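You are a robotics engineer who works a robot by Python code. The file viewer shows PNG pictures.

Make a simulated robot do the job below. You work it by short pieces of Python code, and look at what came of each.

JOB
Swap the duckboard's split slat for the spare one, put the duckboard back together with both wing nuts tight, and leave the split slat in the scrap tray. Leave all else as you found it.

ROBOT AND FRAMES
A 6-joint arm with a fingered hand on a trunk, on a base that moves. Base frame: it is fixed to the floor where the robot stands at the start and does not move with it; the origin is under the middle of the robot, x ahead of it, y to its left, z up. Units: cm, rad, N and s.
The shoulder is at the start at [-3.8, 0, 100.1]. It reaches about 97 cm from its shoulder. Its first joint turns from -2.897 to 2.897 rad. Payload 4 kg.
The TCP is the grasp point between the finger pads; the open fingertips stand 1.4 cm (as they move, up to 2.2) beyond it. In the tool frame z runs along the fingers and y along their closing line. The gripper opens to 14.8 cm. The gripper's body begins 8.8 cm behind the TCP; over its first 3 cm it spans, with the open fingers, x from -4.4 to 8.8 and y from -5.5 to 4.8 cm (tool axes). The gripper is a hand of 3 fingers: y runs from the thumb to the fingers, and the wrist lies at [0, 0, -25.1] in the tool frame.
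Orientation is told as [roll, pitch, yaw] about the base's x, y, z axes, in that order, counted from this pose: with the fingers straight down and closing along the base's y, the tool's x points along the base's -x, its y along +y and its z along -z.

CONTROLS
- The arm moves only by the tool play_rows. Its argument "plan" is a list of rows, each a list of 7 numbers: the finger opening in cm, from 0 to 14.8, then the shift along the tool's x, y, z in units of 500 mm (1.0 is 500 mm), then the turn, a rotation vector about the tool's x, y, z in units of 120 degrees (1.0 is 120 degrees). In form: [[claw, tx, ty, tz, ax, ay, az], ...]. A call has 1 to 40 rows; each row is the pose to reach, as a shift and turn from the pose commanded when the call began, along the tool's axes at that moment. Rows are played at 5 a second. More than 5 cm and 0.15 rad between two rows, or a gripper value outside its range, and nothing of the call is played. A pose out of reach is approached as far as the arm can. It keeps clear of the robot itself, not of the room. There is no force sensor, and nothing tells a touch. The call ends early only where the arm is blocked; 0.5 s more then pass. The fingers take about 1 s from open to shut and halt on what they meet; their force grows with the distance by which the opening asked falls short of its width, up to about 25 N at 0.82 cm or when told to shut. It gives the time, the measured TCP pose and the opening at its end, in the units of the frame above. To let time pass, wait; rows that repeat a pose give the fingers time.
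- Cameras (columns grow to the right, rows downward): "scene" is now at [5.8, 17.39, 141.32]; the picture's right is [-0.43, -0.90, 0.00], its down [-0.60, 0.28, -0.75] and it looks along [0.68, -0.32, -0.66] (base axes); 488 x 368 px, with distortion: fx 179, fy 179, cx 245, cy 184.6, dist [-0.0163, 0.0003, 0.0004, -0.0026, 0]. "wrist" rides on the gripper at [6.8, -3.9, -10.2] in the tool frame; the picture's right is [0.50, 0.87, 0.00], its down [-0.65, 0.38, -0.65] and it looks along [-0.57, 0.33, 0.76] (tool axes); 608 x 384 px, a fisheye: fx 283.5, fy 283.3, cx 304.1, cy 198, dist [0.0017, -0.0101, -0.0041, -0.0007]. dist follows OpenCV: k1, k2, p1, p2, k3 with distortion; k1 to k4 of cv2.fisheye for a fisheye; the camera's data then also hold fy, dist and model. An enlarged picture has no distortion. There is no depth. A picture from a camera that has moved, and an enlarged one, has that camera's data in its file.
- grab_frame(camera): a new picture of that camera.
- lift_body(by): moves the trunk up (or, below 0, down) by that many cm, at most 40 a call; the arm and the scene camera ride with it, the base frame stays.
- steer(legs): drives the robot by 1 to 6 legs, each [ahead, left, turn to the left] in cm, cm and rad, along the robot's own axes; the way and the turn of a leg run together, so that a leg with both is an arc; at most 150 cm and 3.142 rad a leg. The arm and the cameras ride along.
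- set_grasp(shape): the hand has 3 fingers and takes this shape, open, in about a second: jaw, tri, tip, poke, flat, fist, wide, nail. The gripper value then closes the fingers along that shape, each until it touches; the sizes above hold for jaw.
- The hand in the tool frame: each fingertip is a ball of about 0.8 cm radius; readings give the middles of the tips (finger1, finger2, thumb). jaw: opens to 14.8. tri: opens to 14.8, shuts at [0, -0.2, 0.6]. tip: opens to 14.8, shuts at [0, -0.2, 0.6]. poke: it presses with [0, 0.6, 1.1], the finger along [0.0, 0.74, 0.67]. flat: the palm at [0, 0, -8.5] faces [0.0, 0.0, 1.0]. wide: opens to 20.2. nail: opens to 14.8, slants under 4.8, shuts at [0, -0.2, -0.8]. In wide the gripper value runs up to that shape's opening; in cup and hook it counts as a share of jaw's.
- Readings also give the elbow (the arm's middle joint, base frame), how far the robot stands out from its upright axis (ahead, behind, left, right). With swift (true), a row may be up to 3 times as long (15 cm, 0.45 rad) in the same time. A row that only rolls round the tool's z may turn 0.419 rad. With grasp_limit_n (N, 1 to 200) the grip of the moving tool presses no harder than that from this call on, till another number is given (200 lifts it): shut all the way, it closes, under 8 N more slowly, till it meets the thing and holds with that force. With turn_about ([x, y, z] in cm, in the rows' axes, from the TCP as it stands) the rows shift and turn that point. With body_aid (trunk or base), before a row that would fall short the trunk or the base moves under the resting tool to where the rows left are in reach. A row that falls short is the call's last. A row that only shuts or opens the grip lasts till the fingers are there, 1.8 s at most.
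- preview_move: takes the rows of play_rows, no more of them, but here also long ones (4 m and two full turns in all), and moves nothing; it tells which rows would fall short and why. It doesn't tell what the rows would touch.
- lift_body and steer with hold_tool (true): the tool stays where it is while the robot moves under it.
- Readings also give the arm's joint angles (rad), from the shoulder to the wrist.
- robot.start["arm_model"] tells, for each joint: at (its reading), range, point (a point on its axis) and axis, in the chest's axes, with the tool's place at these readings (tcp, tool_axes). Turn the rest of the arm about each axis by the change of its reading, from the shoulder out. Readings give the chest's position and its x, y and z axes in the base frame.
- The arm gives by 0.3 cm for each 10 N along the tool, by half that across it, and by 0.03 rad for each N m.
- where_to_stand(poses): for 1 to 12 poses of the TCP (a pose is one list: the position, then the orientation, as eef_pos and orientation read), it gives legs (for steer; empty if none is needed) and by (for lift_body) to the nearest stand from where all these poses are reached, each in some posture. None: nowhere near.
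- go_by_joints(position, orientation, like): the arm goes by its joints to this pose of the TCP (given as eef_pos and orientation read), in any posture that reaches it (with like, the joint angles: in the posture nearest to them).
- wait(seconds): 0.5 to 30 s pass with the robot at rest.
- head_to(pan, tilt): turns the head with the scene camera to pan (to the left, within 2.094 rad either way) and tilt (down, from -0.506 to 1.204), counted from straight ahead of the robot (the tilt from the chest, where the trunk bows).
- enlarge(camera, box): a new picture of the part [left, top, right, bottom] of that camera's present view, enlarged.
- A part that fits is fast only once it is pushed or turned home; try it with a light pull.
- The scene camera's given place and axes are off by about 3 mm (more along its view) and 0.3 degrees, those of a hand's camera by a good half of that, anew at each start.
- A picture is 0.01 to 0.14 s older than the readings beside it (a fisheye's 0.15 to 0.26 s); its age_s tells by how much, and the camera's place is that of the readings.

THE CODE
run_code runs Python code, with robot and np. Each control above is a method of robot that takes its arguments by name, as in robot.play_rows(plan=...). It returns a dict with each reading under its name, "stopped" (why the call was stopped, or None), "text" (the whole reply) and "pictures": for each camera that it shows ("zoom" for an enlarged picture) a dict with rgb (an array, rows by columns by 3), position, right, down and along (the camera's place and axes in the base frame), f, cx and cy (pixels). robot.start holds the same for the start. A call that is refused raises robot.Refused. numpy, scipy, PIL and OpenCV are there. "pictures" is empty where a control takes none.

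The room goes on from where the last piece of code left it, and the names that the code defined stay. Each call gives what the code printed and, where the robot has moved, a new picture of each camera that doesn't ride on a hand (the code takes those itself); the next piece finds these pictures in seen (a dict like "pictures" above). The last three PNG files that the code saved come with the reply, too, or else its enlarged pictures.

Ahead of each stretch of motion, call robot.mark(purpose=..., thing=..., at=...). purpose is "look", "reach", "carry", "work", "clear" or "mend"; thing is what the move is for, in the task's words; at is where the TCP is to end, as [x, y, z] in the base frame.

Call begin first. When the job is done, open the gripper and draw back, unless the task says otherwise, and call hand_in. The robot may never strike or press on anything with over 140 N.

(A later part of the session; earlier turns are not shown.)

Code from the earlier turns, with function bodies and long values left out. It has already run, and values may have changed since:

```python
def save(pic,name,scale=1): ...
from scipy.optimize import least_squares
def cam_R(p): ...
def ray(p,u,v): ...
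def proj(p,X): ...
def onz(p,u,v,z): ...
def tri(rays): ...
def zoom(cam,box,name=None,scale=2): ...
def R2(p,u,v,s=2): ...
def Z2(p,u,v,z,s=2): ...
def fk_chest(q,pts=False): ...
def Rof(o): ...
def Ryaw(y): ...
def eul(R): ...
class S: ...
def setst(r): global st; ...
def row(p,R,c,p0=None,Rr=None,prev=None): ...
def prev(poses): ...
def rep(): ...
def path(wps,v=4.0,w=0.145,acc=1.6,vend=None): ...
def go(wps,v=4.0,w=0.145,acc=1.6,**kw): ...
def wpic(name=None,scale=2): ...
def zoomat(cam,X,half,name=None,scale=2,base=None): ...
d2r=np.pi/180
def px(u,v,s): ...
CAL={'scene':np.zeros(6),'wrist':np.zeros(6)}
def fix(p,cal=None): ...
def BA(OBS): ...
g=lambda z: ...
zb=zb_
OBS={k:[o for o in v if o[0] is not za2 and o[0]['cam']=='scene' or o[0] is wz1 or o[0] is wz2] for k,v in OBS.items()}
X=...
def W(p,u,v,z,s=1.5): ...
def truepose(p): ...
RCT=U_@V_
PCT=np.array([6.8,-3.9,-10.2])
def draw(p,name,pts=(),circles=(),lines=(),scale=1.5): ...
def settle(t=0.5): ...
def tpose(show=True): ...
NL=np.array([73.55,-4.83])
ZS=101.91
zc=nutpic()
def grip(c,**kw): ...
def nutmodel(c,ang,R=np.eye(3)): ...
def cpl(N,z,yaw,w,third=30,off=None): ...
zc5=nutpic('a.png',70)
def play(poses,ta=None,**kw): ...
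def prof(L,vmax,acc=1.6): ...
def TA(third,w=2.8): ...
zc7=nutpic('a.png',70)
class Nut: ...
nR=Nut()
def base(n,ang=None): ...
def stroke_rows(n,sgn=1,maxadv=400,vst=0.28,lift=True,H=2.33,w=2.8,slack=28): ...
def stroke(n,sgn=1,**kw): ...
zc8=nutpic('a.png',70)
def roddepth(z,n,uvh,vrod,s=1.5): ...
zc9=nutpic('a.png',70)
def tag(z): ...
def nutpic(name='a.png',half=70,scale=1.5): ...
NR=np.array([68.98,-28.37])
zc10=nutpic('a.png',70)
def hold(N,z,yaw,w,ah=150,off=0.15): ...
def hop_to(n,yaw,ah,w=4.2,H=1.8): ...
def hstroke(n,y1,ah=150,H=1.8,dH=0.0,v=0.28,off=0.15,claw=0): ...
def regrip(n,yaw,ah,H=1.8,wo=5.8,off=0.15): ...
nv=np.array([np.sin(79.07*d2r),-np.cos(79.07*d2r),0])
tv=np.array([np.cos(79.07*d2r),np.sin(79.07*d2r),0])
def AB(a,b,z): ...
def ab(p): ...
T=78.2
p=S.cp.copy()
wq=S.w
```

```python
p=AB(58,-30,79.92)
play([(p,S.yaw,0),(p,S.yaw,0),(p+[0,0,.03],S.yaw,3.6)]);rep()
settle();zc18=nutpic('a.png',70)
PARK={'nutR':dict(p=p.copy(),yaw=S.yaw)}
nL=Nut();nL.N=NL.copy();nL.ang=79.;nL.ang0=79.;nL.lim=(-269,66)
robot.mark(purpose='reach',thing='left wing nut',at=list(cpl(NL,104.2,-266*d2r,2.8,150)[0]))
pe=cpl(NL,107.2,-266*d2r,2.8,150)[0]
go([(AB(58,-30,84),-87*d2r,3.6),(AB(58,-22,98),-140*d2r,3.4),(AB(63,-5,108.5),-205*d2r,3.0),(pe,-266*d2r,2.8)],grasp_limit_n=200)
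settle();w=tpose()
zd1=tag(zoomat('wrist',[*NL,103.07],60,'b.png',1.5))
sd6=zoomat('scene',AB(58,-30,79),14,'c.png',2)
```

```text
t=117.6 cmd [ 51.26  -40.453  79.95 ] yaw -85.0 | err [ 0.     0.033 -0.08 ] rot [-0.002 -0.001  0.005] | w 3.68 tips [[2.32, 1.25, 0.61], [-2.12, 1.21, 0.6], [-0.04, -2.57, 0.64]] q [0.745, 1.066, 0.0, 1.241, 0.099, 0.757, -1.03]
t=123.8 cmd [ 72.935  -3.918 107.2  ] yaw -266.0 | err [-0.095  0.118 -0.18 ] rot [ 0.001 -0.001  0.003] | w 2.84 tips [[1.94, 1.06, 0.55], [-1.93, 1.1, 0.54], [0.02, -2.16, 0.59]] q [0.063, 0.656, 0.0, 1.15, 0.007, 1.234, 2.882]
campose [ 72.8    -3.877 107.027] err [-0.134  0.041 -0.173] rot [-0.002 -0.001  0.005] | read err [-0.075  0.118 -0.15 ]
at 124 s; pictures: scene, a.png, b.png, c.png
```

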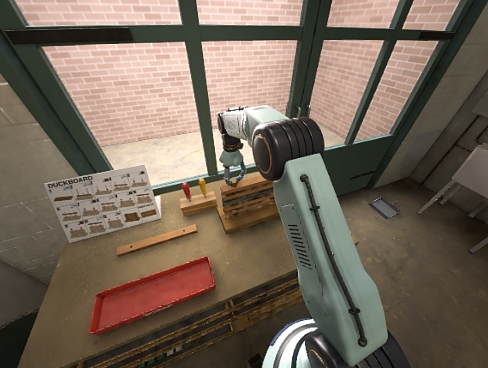

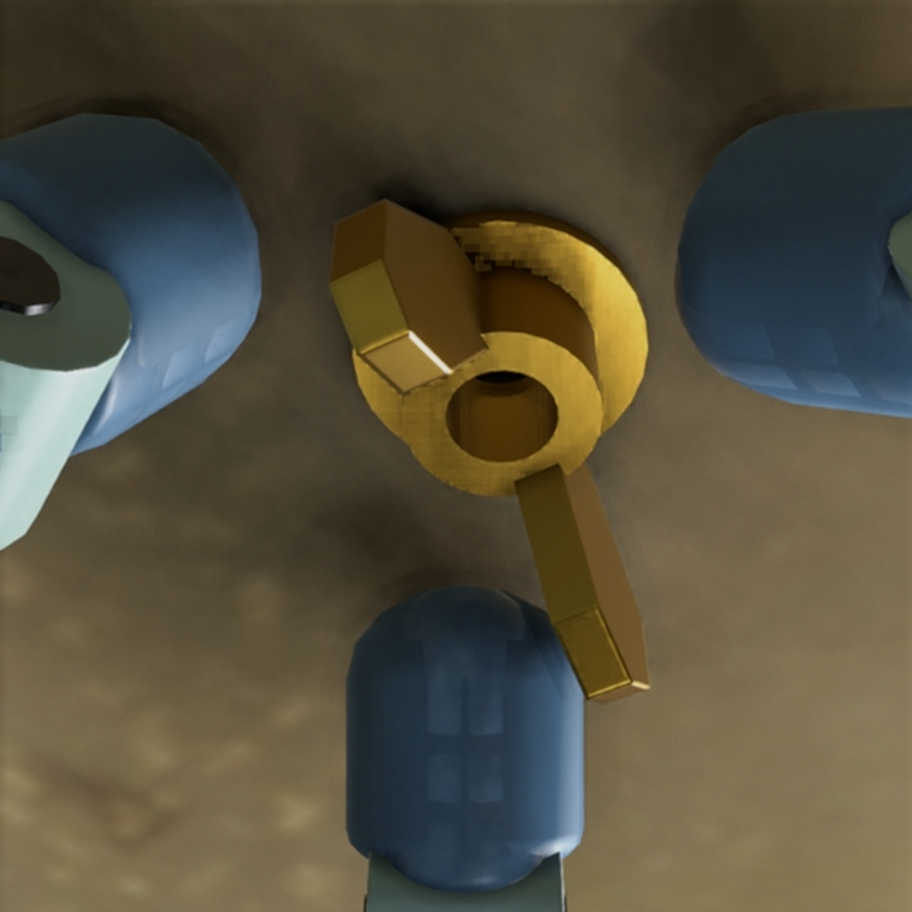

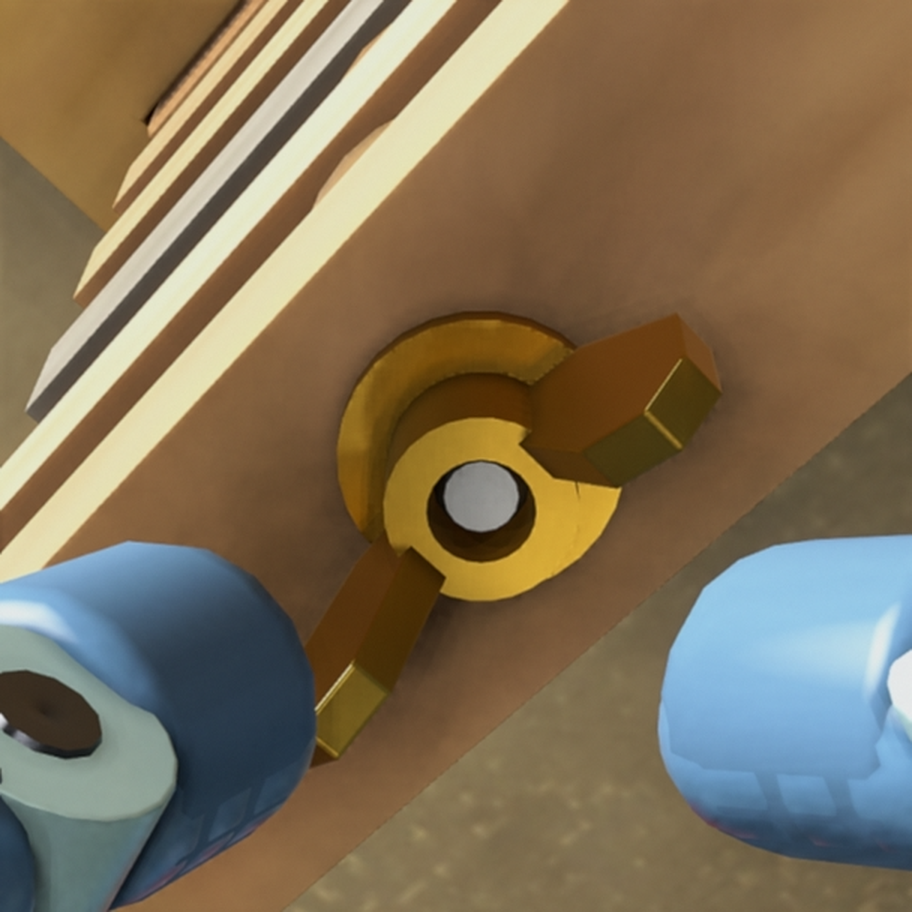

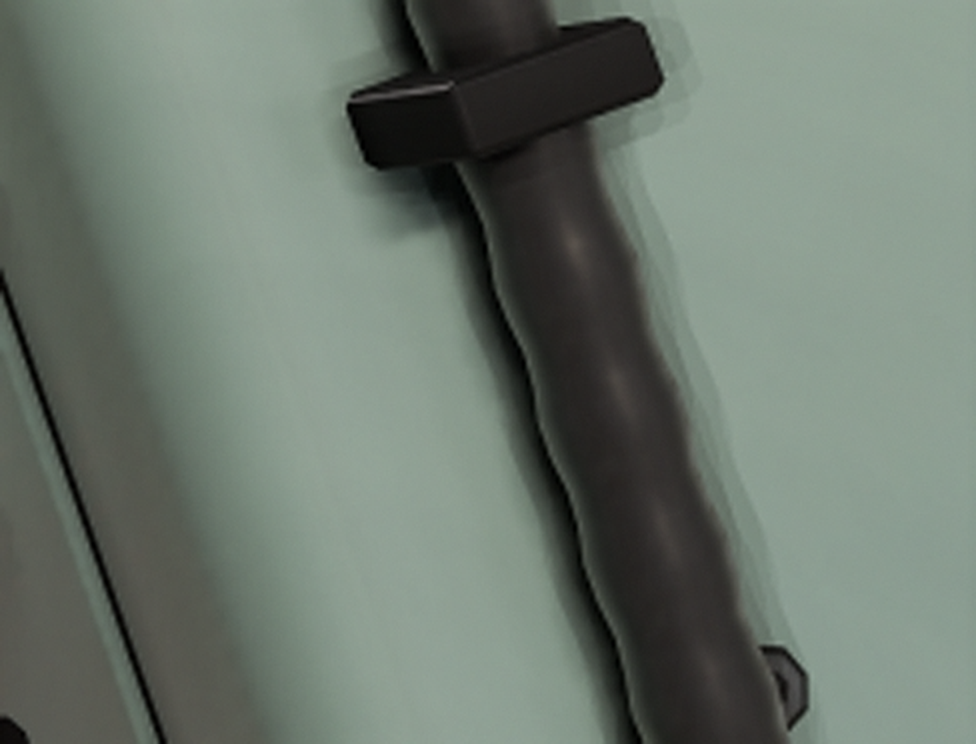

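```python
def fuse(z,wc=0.5):
    """picture with its camera pose averaged between the reported and the commanded one"""
    if 'cp' not in z: return z
    q=dict(z);pc=z['cp']+z['cR']@PCT;Rc=RCT@z['cR'].T;Rr=cam_R(z)
    U_,_,V_=np.linalg.svd(0.3*Rc+0.7*Rr);Rm=U_@V_
    # average at the TCP so that the orientation error does not shift the near field
    tpr=np.array(z['position'])-Rr.T@RCT@PCT;tpm=wc*z['cp']+(1-wc)*tpr
    q['position']=tpm+Rm.T@RCT@PCT;q['right'],q['down'],q['along']=Rm;del q['cp'];return q
HUB=[(zb,605,508,0),(zc,463,442,0),(zc5,337,450,.015),(zc7,355,455,.078),(zc8,591,447,.184),(zc9,353,450,.39),(zc10,475,254,.44)]
for wc in (0,0.5,1):
    def res(x):
        cal={'wrist':np.r_[x[:2],CAL['wrist'][2:]]};out=[]
        for z,u,v,dz in HUB:
            out+=list((onz(fix(fuse(z,wc),cal),*px(u,v,1.5),103.07+dz)[:2]-x[2:4]))
        return np.array(out)
    s=least_squares(res,[0,0,69,-28.4]);print(wc,s.x,s.fun.reshape(-1,2).T,s.fun.std())
print(CAL['wrist'])
```

```text
0 [ -0.042   0.082  68.995 -28.295] [[-0.087  0.083 -0.002  0.007  0.018 -0.117  0.097]
 [-0.015  0.003 -0.003 -0.055  0.038 -0.021  0.054]] 0.0571970299033723
0.5 [ -0.037   0.086  68.975 -28.308] [[-0.091  0.061  0.006  0.009  0.018 -0.031  0.028]
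 [-0.001  0.01   0.005 -0.05   0.023 -0.001  0.015]] 0.03541655413373436
1 [ -0.032   0.09   68.955 -28.321] [[-0.096  0.04   0.015  0.01   0.017  0.055 -0.042]
 [ 0.012  0.016  0.013 -0.044  0.008  0.019 -0.023]] 0.037520084651771535
[-0.102  0.002 -0.092  0.002  0.005 -0.001]
at 124 s; pictures: none, as the robot has not moved
```

```python
CAL['wrist'][:2]=[-0.037,0.086]
_fix0=fix
def fix(p,cal=None): return _fix0(fuse(p),cal)
NR=np.array([68.975,-28.31]);nR.N=NR
cL=W(zd1,482,511,103.07);print(cL,np.linalg.norm(cL[:2]-NR))
print('parked nut R',W(zc18,502,416,T+1.16))
nL.N=NL=(cL[:2]+np.array([73.53,-4.75]))/2;print(NL)
robot.mark(purpose='work',thing='left wing nut',at=list(cpl(NL,104.2,-186*d2r,2.8,150)[0]))
P=[cpl(NL,z,y*d2r,2.8,150) for z,y in [(106.4,-266),(105.2,-266),(104.4,-265),(104.2,-261),(104.2,-255),(104.2,-249),(104.2,-243),(104.2,-237),(104.2,-231),(104.2,-225),(104.2,-219),(104.2,-213),(104.2,-207),(104.2,-201),(104.2,-196)]]
play(P);rep();settle();w=tpose();rep()
zd2=nutpic('a.png',70)
sd7=zoomat('scene',[*NL,103],20,'b.png',2);
```

```text
[ 73.39   -4.673 103.07 ] 24.04550414988634
parked nut R [ 51.419 -40.166  79.36 ]
[73.46  -4.712]
t=127.6 cmd [ 72.393  -4.978 104.2  ] yaw -196.0 | err [-0.123 -0.032 -0.18 ] rot [-0.002 -0.     0.003] | w 2.9 tips [[2.04, 1.08, 0.62], [-1.93, 1.1, 0.54], [0.05, -2.15, 0.61]] q [0.08, 0.672, 0.0, 1.208, 0.009, 1.159, 1.642]
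campose [ 72.314  -4.917 104.143] err [-0.078  0.061 -0.057] rot [-0.002 -0.001  0.001] | read err [-0.123 -0.022 -0.17 ]
t=128.1 cmd [ 72.393  -4.978 104.2  ] yaw -196.0 | err [-0.123 -0.022 -0.17 ] rot [-0.002 -0.     0.001] | w 2.93 tips [[1.79, 1.13, 0.59], [-1.93, 1.1, 0.54], [-0.03, -2.29, 0.46]] q [0.08, 0.672, 0.0, 1.208, 0.007, 1.161, 1.644]
at 128 s; pictures: scene, a.png, b.png
```

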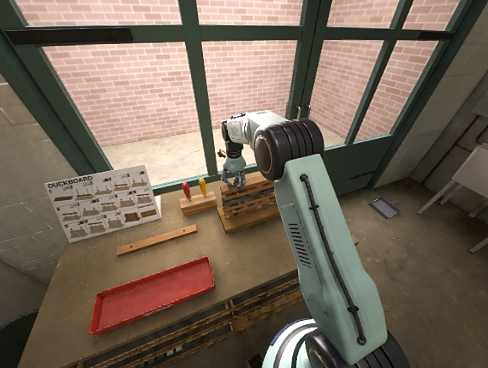

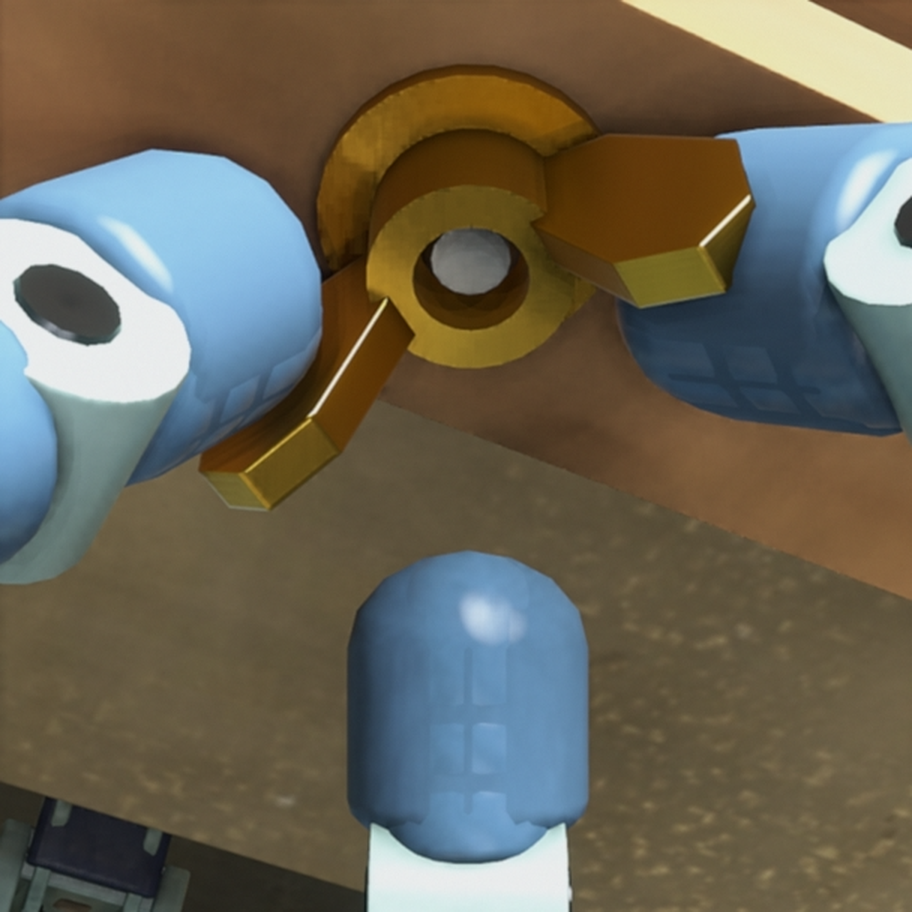

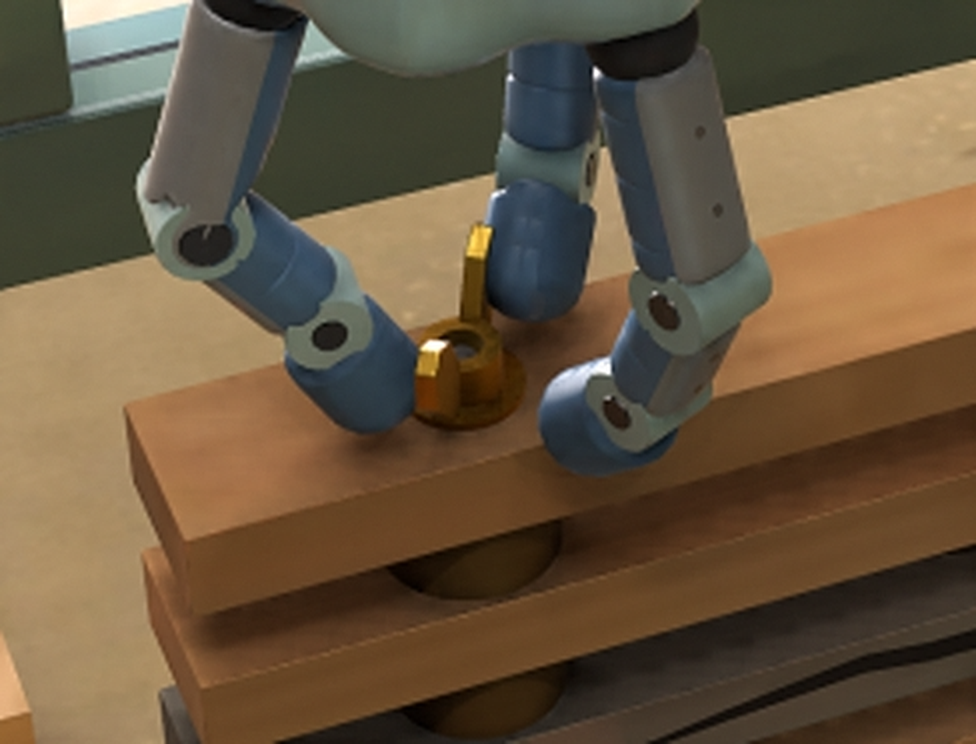

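```python
print(W(zd2,471,278,103.085))
robot.mark(purpose='work',thing='left wing nut',at=list(cpl(NL,104.7,66*d2r,2.8,150)[0]))
y0=S.yaw/d2r;P=[]
for f in prof((66-y0)*d2r,0.3,2):
    y=y0+f*(66-y0);P.append(cpl(NL,base(nL,79+y+246)+2.3,y*d2r,2.8,150))
play(P,swift=True);rep();nL.ang=79+66+246;S.a3=150
for i in range(3):
    r=stroke(nL,vst=.305)
    if r['stopped']: break
settle();w=tpose()
zd3=nutpic('a.png',70)
sd8=zoomat('scene',[*NL,103],20,'b.png',2);
```

```text
[ 73.368  -4.734 103.085]
t=132.2 cmd [ 73.345  -3.618 104.318] yaw 66.0 | err [-0.115 -0.052 -0.188] rot [ 0.    -0.004  0.005] | w 2.85 tips [[1.79, 1.13, 0.59], [-1.93, 1.1, 0.54], [-0.07, -2.15, 0.57]] q [0.056, 0.691, 0.0, 1.169, 0.007, 1.178, -2.909]
rows 40 third 30 nut angle 691 turns 1.7
t=140.6 cmd [ 72.57   -5.358 104.453] yaw 66.0 | err [-0.11  -0.032 -0.252] rot [0.004 0.002 0.001] | w 2.89 tips [[2.0, 1.15, 0.64], [-1.93, 1.1, 0.54], [-0.06, -2.18, 0.47]] q [0.089, 0.677, 0.0, 1.19, 0.014, 1.176, -2.941]
rows 40 third 270 nut angle 991 turns 2.53
t=149.1 cmd [ 74.465  -5.159 104.557] yaw 66.0 | err [-0.085 -0.021  0.023] rot [-0.003 -0.001  0.005] | w 2.9 tips [[1.86, 1.16, 0.57], [-1.98, 1.12, 0.63], [0.02, -2.3, 0.58]] q [0.077, 0.735, 0.0, 1.08, 0.005, 1.225, -2.927]
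rows 40 third 150 nut angle 1291 turns 3.37
t=157.6 cmd [ 73.345  -3.618 104.661] yaw 66.0 | err [-0.105  0.008 -0.121] rot [ 0.003 -0.003  0.006] | w 2.66 tips [[1.66, 0.99, 0.45], [-1.7, 0.99, 0.58], [-0.08, -2.23, 0.65]] q [0.058, 0.688, 0.0, 1.166, 0.009, 1.189, -2.911]
campose [ 73.331  -3.551 104.564] err [-0.014  0.067 -0.097] rot [ 0.003 -0.002  0.005] | read err [-0.115  0.018 -0.141]
at 158 s; pictures: scene, a.png, b.png
```

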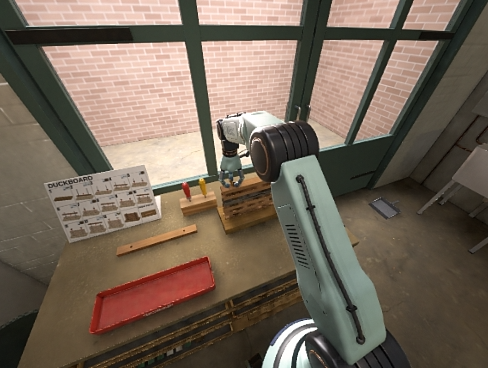

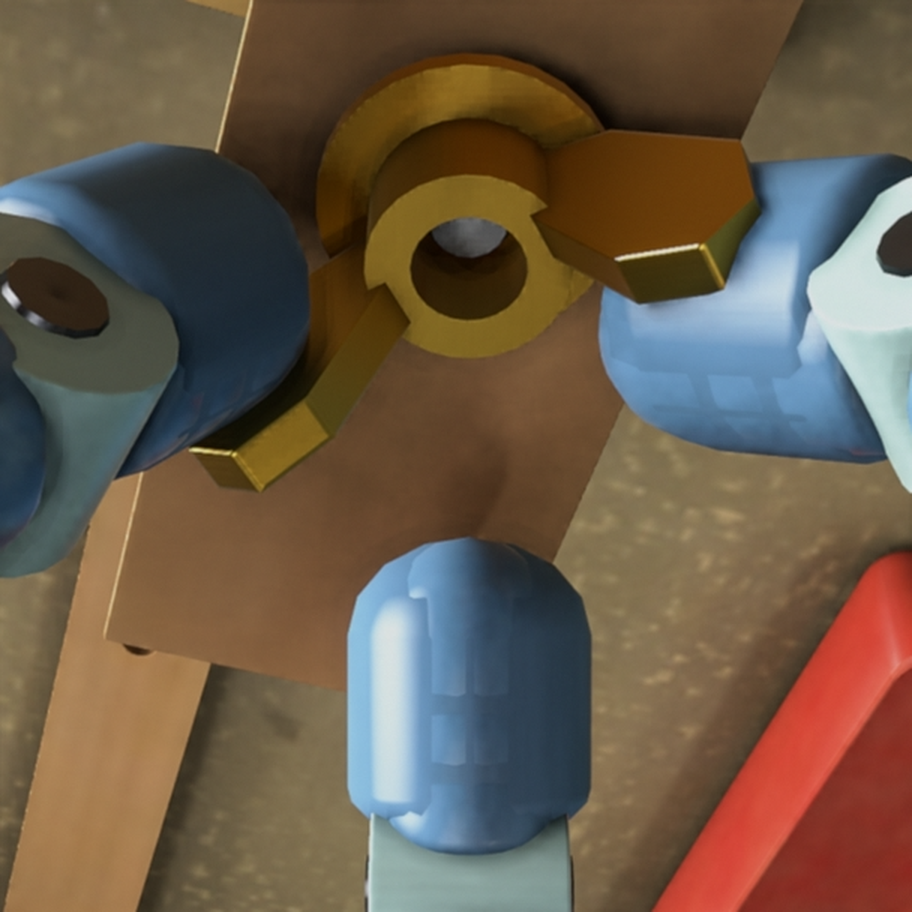

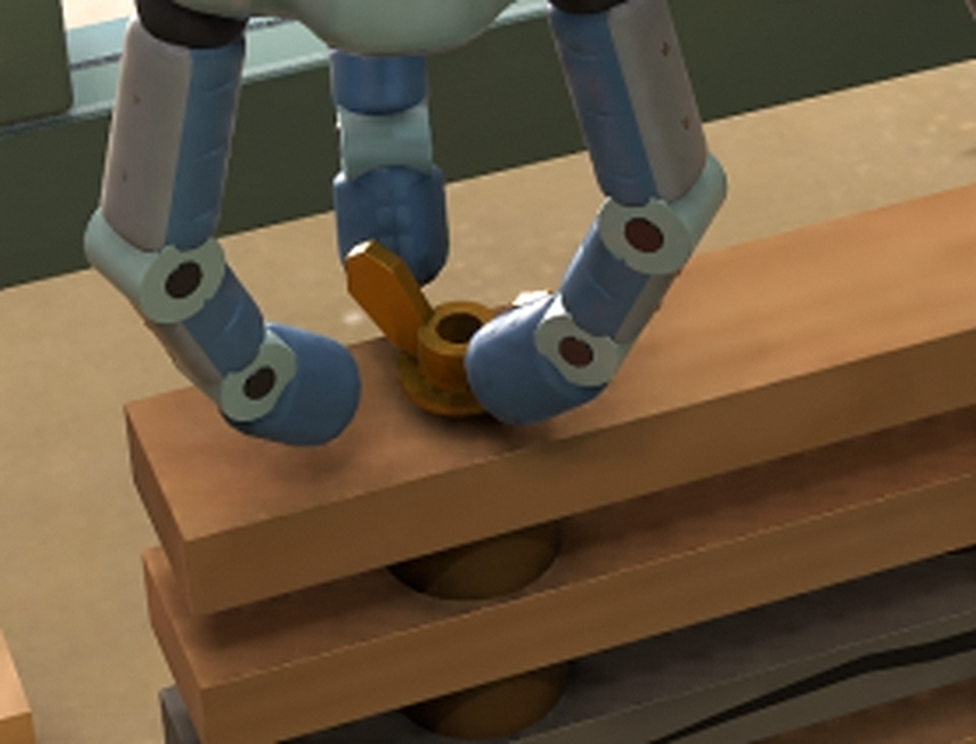

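```python
print(roddepth(zd3,nL,(469,269),258))
nL.N=NL=np.array([73.42,-4.72])
robot.mark(purpose='work',thing='left wing nut',at=[*NL,base(nL)+1.85])
P=hop_to(nL,-89*d2r,150,H=1.78);P+=[(P[-1][0],P[-1][1],3.3),(P[-1][0],P[-1][1],0)]
play(P,swift=True,grasp_limit_n=4);rep();S.a3=None
settle(.6);zd4=nutpic('a.png',70)
P=hstroke(nL,60,H=1.78)
p=P[-1][0];P+=[(p+[0,0,dz],60*d2r,0) for dz in (.05,.2,.5)]
play(P,swift=True);rep();settle();w=tpose()
zd5=nutpic('b.png',70)
sd9=zoomat('scene',[*NL,103],14,'c.png',2);
```

```text
(array([ 73.436,  -4.671, 103.491]), np.float64(0.6742180469647678))
t=162.6 cmd [ 73.343  -4.591 104.111] yaw -89.0 | err [-0.033  0.141 -0.161] rot [-0.001  0.002  0.004] | w 1.2 tips [[1.07, 0.56, 0.6], [-1.38, 0.82, 0.59], [-0.02, -1.41, 0.62]] q [0.07, 0.7, 0.0, 1.155, 0.005, 1.187, -0.218]
t=166.4 cmd [ 73.42   -4.87  104.663] yaw 60.0 | err [-0.04   0.07  -0.043] rot [ 0.003  0.002 -0.   ] | w 1.26 tips [[1.07, 0.56, 0.6], [-1.29, 0.88, 0.62], [0.0, -1.3, 0.44]] q [0.075, 0.702, 0.0, 1.138, 0.009, 1.206, -2.819]
campose [ 73.429  -4.941 104.52 ] err [ 0.009 -0.071 -0.142] rot [ 0. -0. -0.] | read err [-0.04   0.05  -0.053]
at 167 s; pictures: scene, a.png, b.png, c.png
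```

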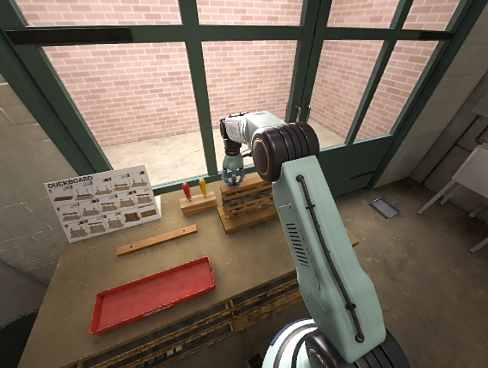

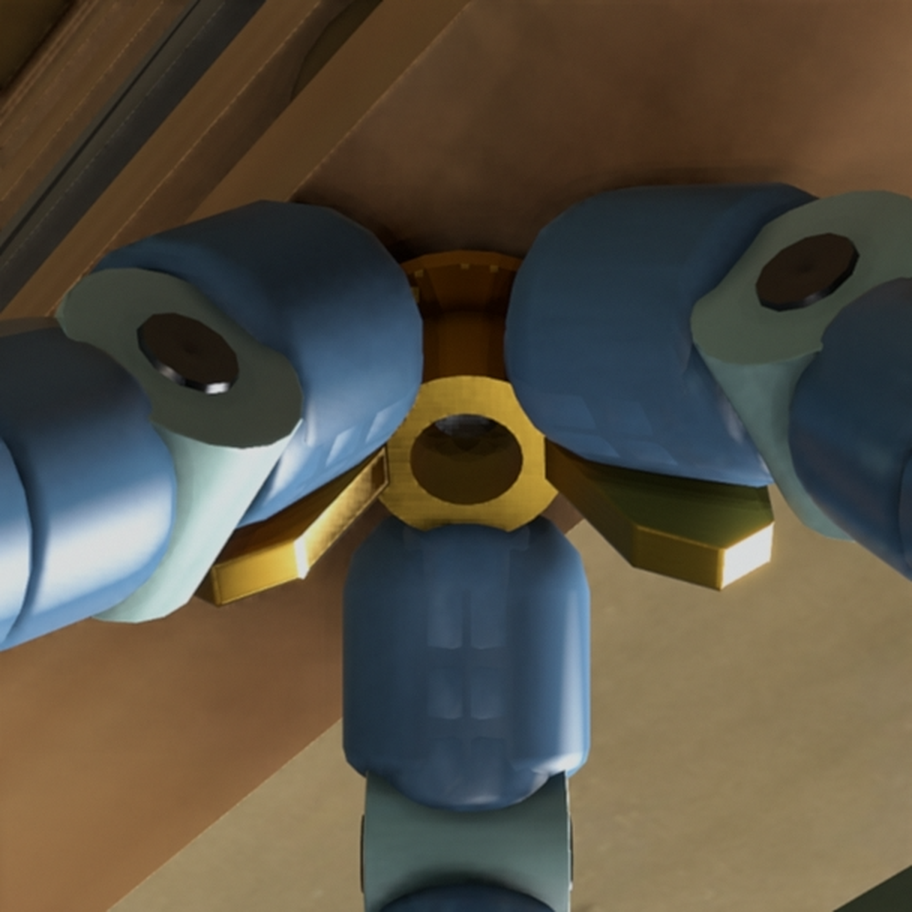

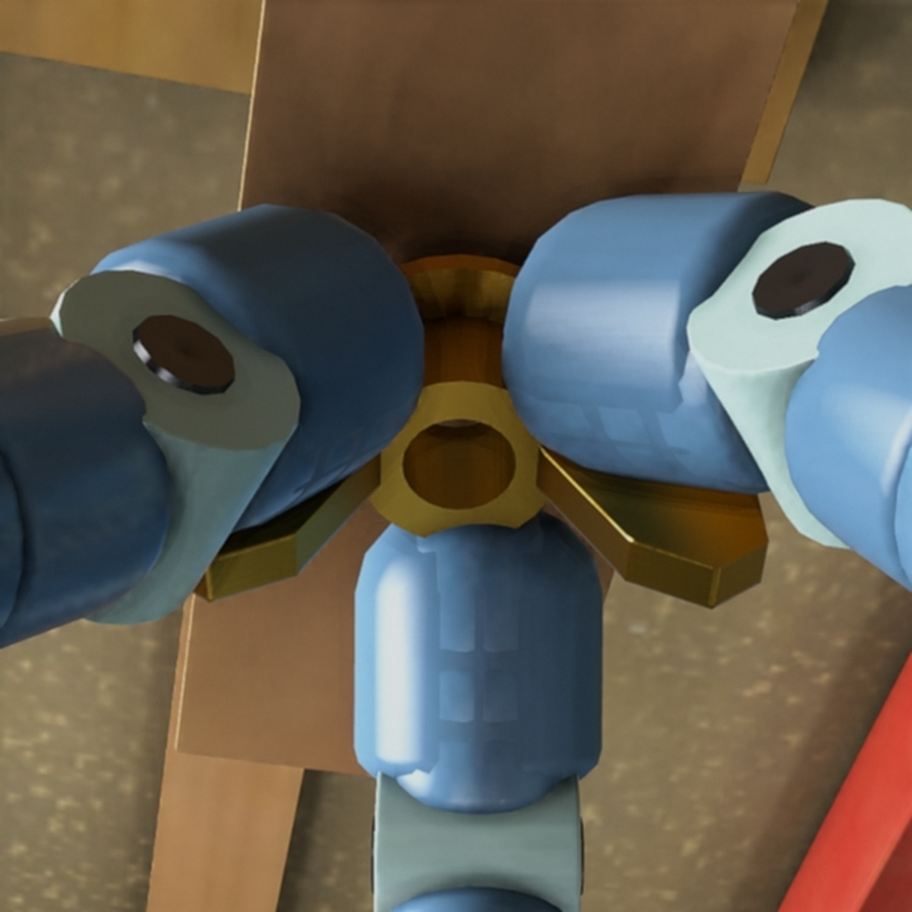

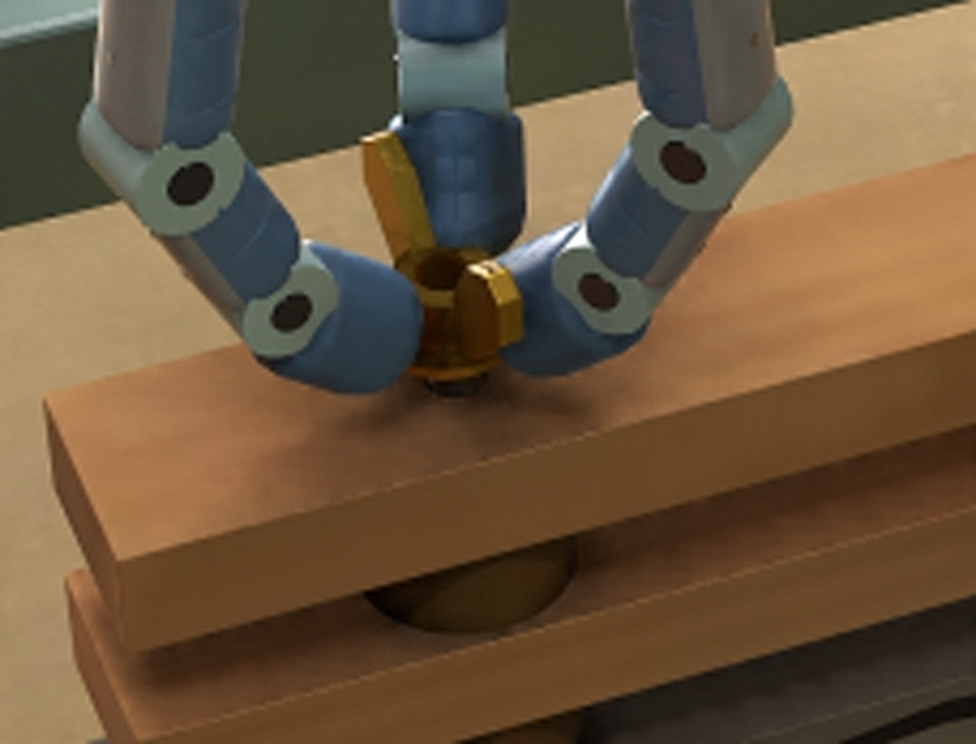

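```python
robot.mark(purpose='carry',thing='left wing nut',at=list(AB(58,20,79.9)))
p=S.cp.copy()
P=path([(p+[0,0,1.6],58*d2r,0),(AB(70.5,10.5,107.3),45*d2r,0),(AB(60.5,18,103),10*d2r,0),(AB(58,20,90),-35*d2r,0),(AB(58,20,T+3.3),-55*d2r,0)],v=3.5)
P+=[(AB(58,20,z),-55*d2r,0) for z in (80.7,80.15,79.9,79.88)]
play(P);rep();settle();zd6=nutpic('a.png',70);w=tpose()
```

```text
t=171.0 cmd [60.74  8.64 79.88] yaw -55.0 | err [ 0.03 -0.03 -0.01] rot [-0.004 -0.001  0.002] | w 1.18 tips [[1.12, 0.57, 0.5], [-1.29, 0.88, 0.62], [-0.03, -1.27, 0.63]] q [-0.147, 0.815, 0.0, 1.82, -0.049, 0.407, -0.545]
campose [60.686  8.636 79.942] err [-0.054 -0.003  0.062] rot [-0.005 -0.003  0.002] | read err [ 0.03 -0.03  0.02]
at 172 s; pictures: scene, a.png
```

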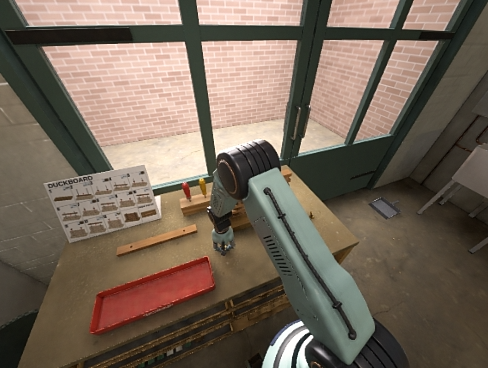

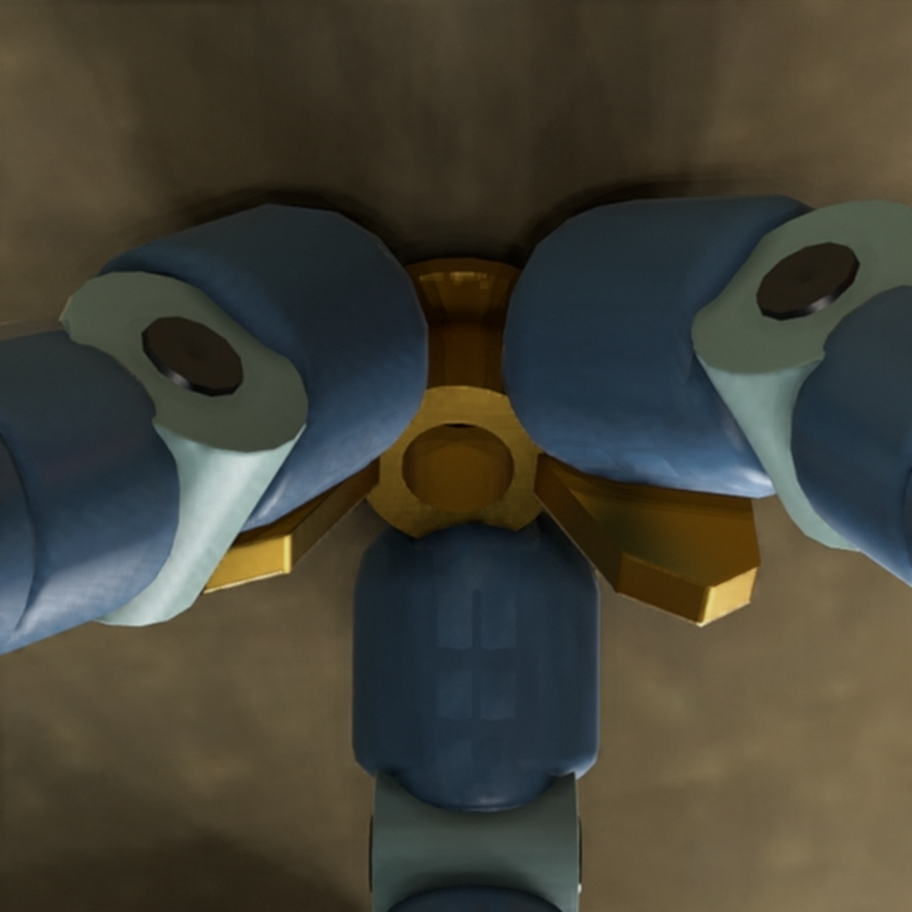

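```python
p=S.cp.copy()
play([(p+[0,0,.03],S.yaw,3.6)]);settle();zd7=nutpic('a.png',70)
PARK['nutL']=dict(p=p.copy(),yaw=S.yaw)
RR=np.array([68.975,-28.31]);RL=np.array([73.39,-4.70])   # rods, fused frame
SA=np.degrees(np.arctan2(*(RL-RR)[[1,0]]));print(SA,np.linalg.norm(RL-RR))
SA=79.25;YS=(SA-180)*d2r
CS=np.r_[(RR+RL)/2,0];nS=np.array([np.sin(SA*d2r),-np.cos(SA*d2r),0]);tS=np.array([np.cos(SA*d2r),np.sin(SA*d2r),0])
G1=CS+1.0*nS+[0.03,0,ZS-0.05]
robot.mark(purpose='reach',thing='top slat',at=list(G1))
go([(AB(58,20,84),-56*d2r,3.6),(AB(58,15,98),-70*d2r,5),(AB(64,3,107.5),-90*d2r,7.5),(G1+[0,0,5],YS,8.5),(G1,YS,8.5)],v=3.5,grasp_limit_n=8)
settle();w=tpose();tag(w);save(w,'b.png',2)
ze1=tag(zoomat('wrist',[*RR,102],40,'c.png',1.5))
```

```text
79.40818630451683 24.019249051541976
t=177.1 cmd [ 72.195 -16.692 101.86 ] yaw -100.8 | err [-0.145  0.102 -0.2  ] rot [ 0.002 -0.001 -0.002] | w 8.43 tips [[4.33, 2.46, 0.53], [-4.25, 2.52, 0.57], [0.03, -5.13, 0.6]] q [0.262, 0.796, 0.0, 1.049, 0.03, 1.199, -0.204]
campose [ 72.188 -16.558 101.722] err [-0.007  0.134 -0.138] rot [ 0.001 -0.004 -0.003] | read err [-0.155  0.102 -0.2  ]
at 178 s; pictures: scene, a.png, b.png, c.png
```

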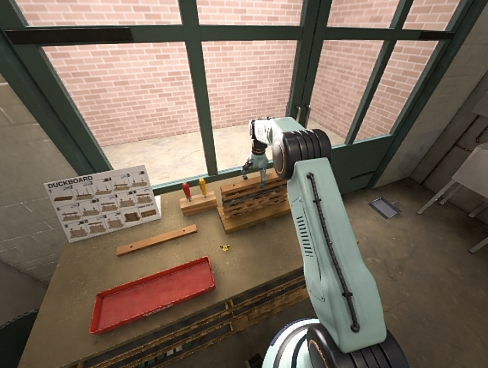

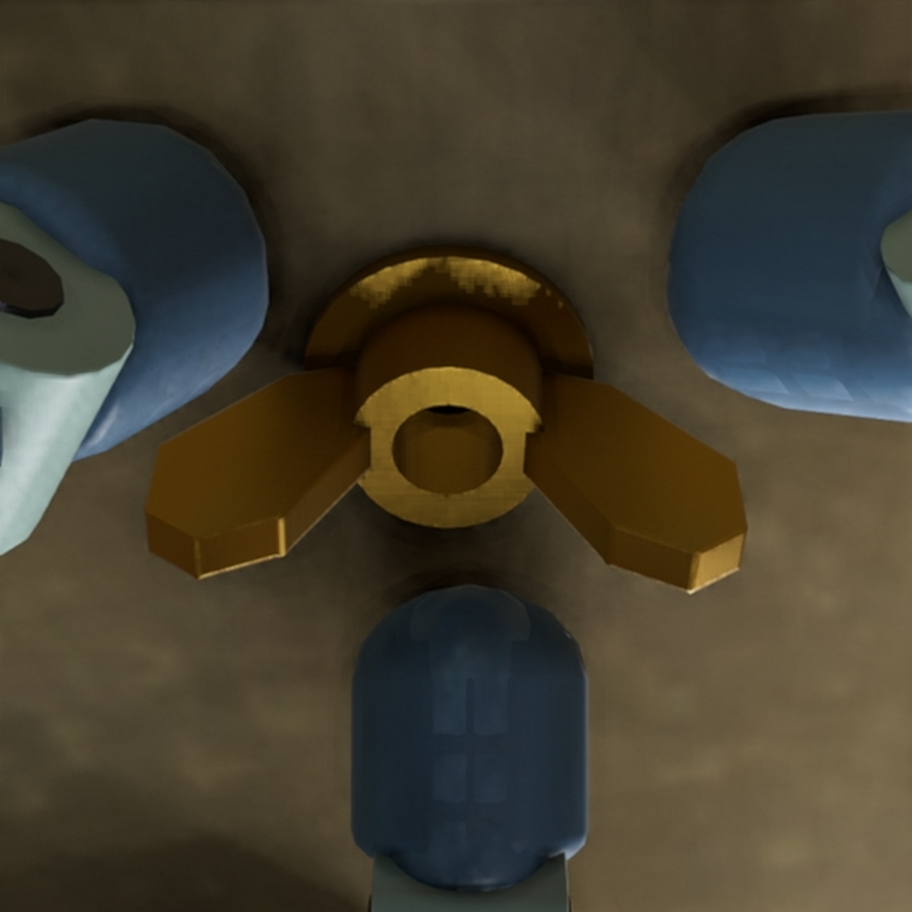

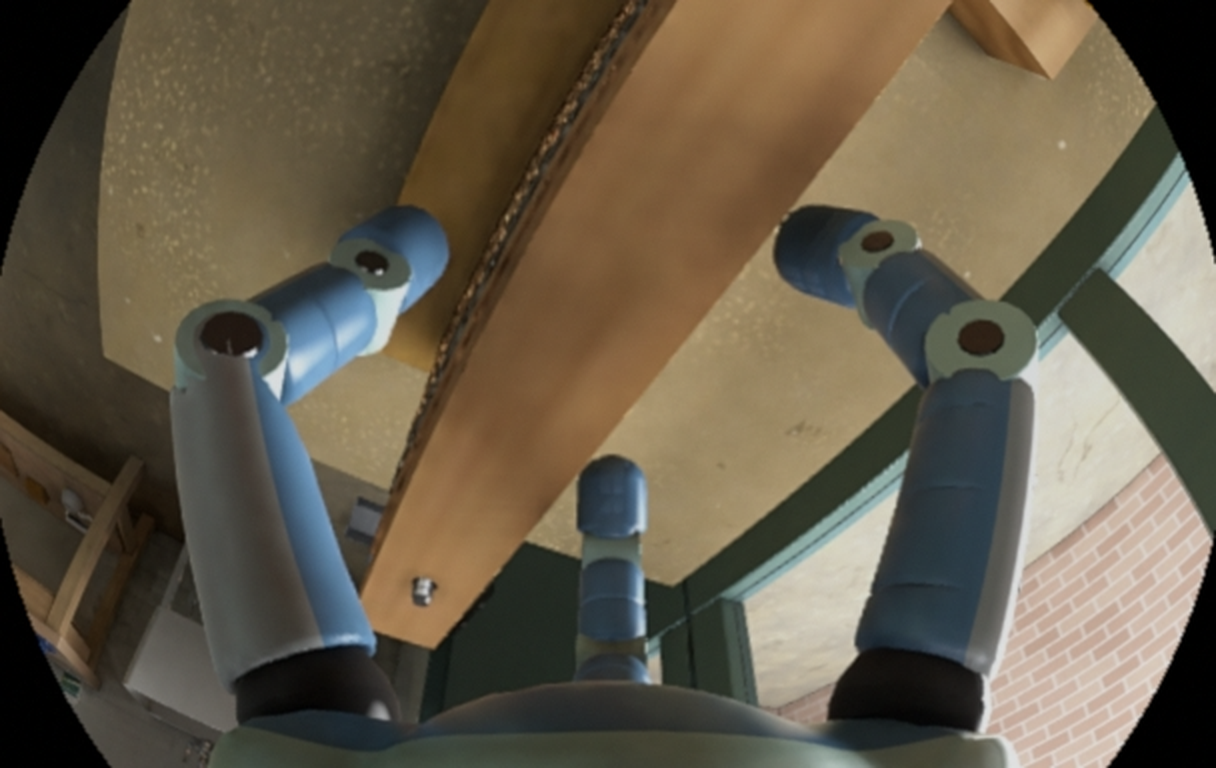

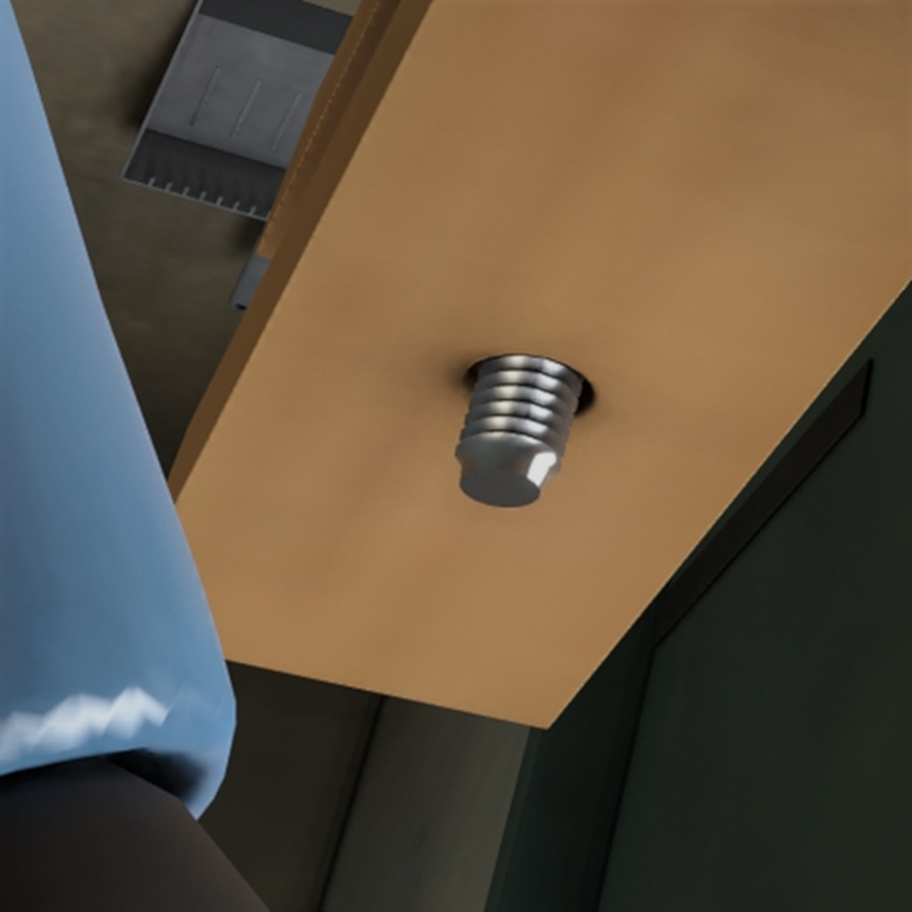

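```python
we1=w
se1=zoomat('scene',[*RL,102],24,'a.png',2,seen['scene'])
robot.mark(purpose='carry',thing='top slat',at=list(AB(59.5,-5,T+1.85)))
play([(S.cp,S.yaw,6.8),(S.cp,S.yaw,0)],grasp_limit_n=8);rep()
settle();w=tpose();tag(w);save(w,'b.png',2);rep();we2=w
ze2=tag(zoomat('wrist',[*RR,102],40,'c.png',1.5))
se2=zoomat('scene',[*RL,102],24,None,2,seen['scene'])
```

```text
t=179.5 cmd [ 72.195 -16.692 101.86 ] yaw -100.8 | err [-0.125  0.082 -0.18 ] rot [ 0.    -0.003  0.   ] | w 5.26 tips [[3.06, 1.74, 0.61], [-2.43, 1.49, 0.64], [-0.02, -3.75, 0.54]] q [0.262, 0.794, 0.0, 1.049, 0.03, 1.197, -0.204]
campose [ 72.117 -16.589 102.08 ] err [-0.078  0.102  0.22 ] rot [ 0.001 -0.003 -0.001] | read err [-0.155  0.162  0.08 ]
t=180.2 cmd [ 72.195 -16.692 101.86 ] yaw -100.8 | err [-0.155  0.162  0.08 ] rot [ 0.    -0.003  0.   ] | w 4.55 tips [[1.8, 1.37, 0.36], [-1.19, 1.44, 0.31], [-0.02, -3.46, 0.49]] q [0.262, 0.794, 0.0, 1.045, 0.03, 1.203, -0.204]
at 184 s; pictures: scene, a.png, b.png, c.png
```

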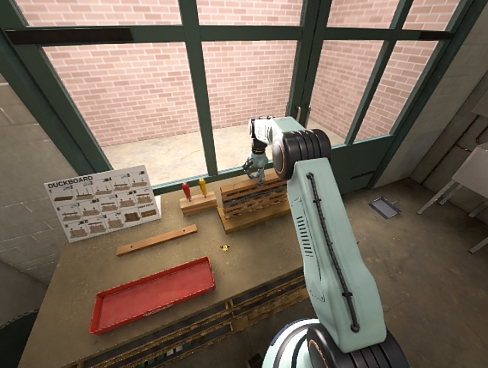

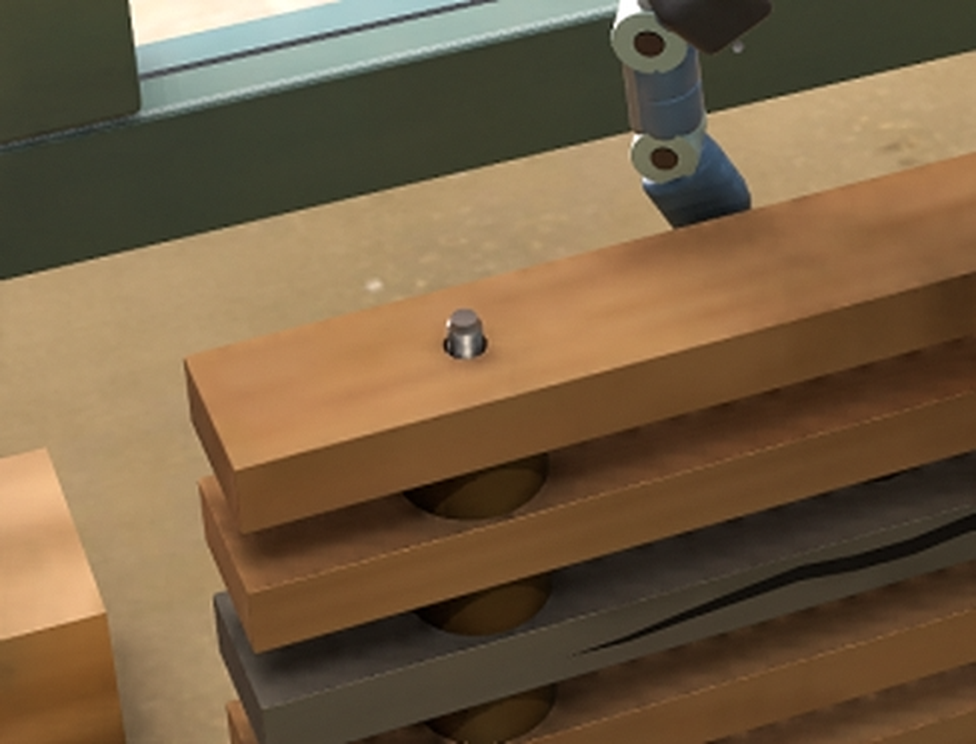

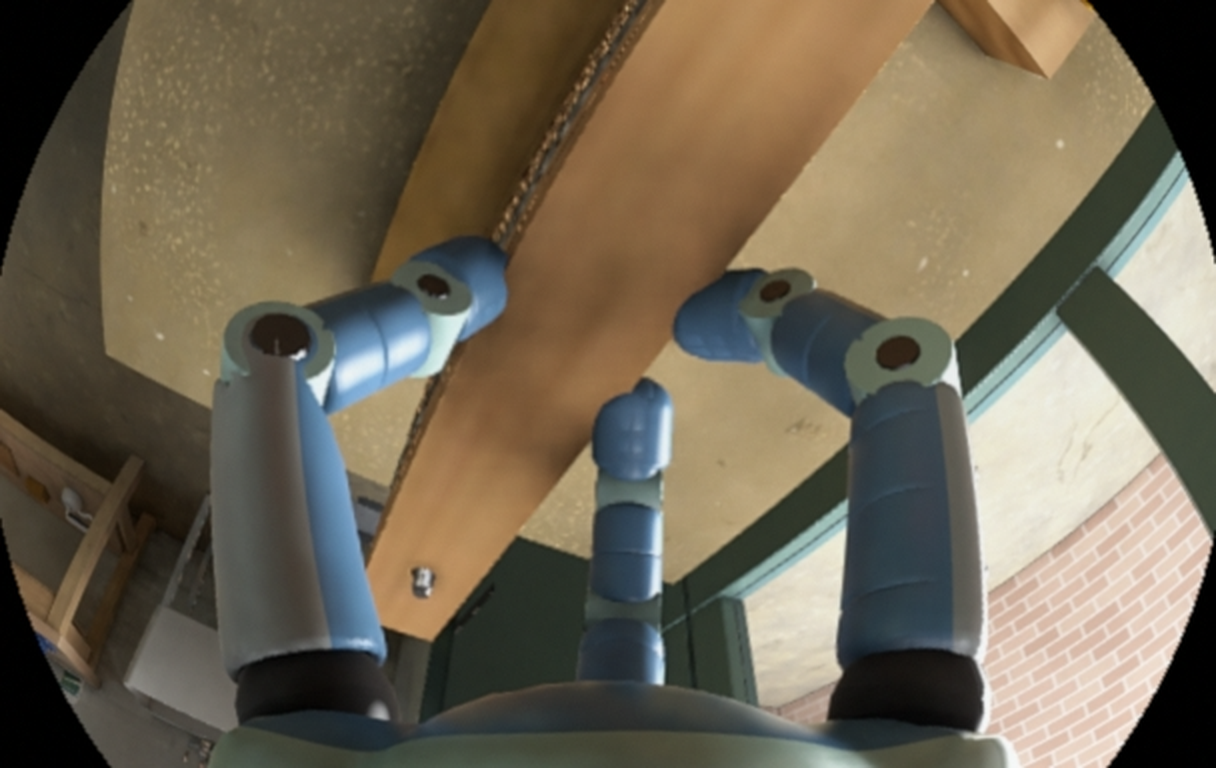

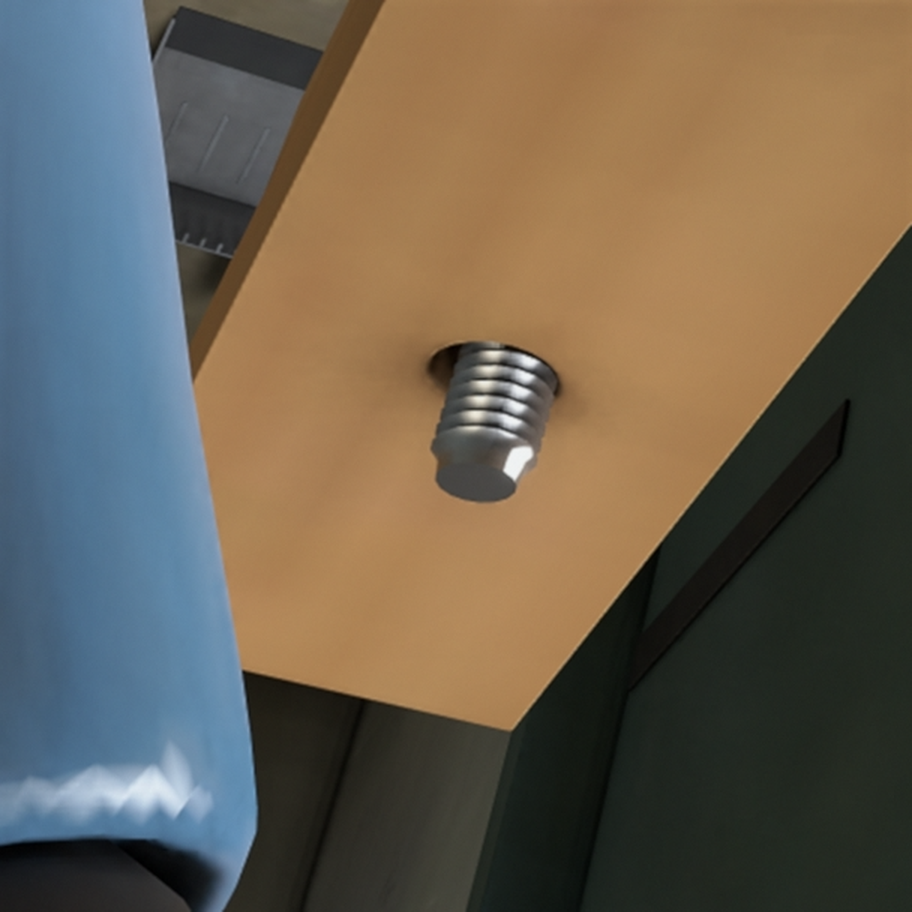

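```python
r=robot.grab_frame(camera='wrist');print(r['text']);save(r['pictures']['wrist'],'a.png',2)
zoomat('scene',S.cp,24,'b.png',2);
zz=zoom('wrist',[200,90,420,270],'c.png',1.5)
```

```text
taken
at 191 s; pictures: a.png, b.png, c.png
```

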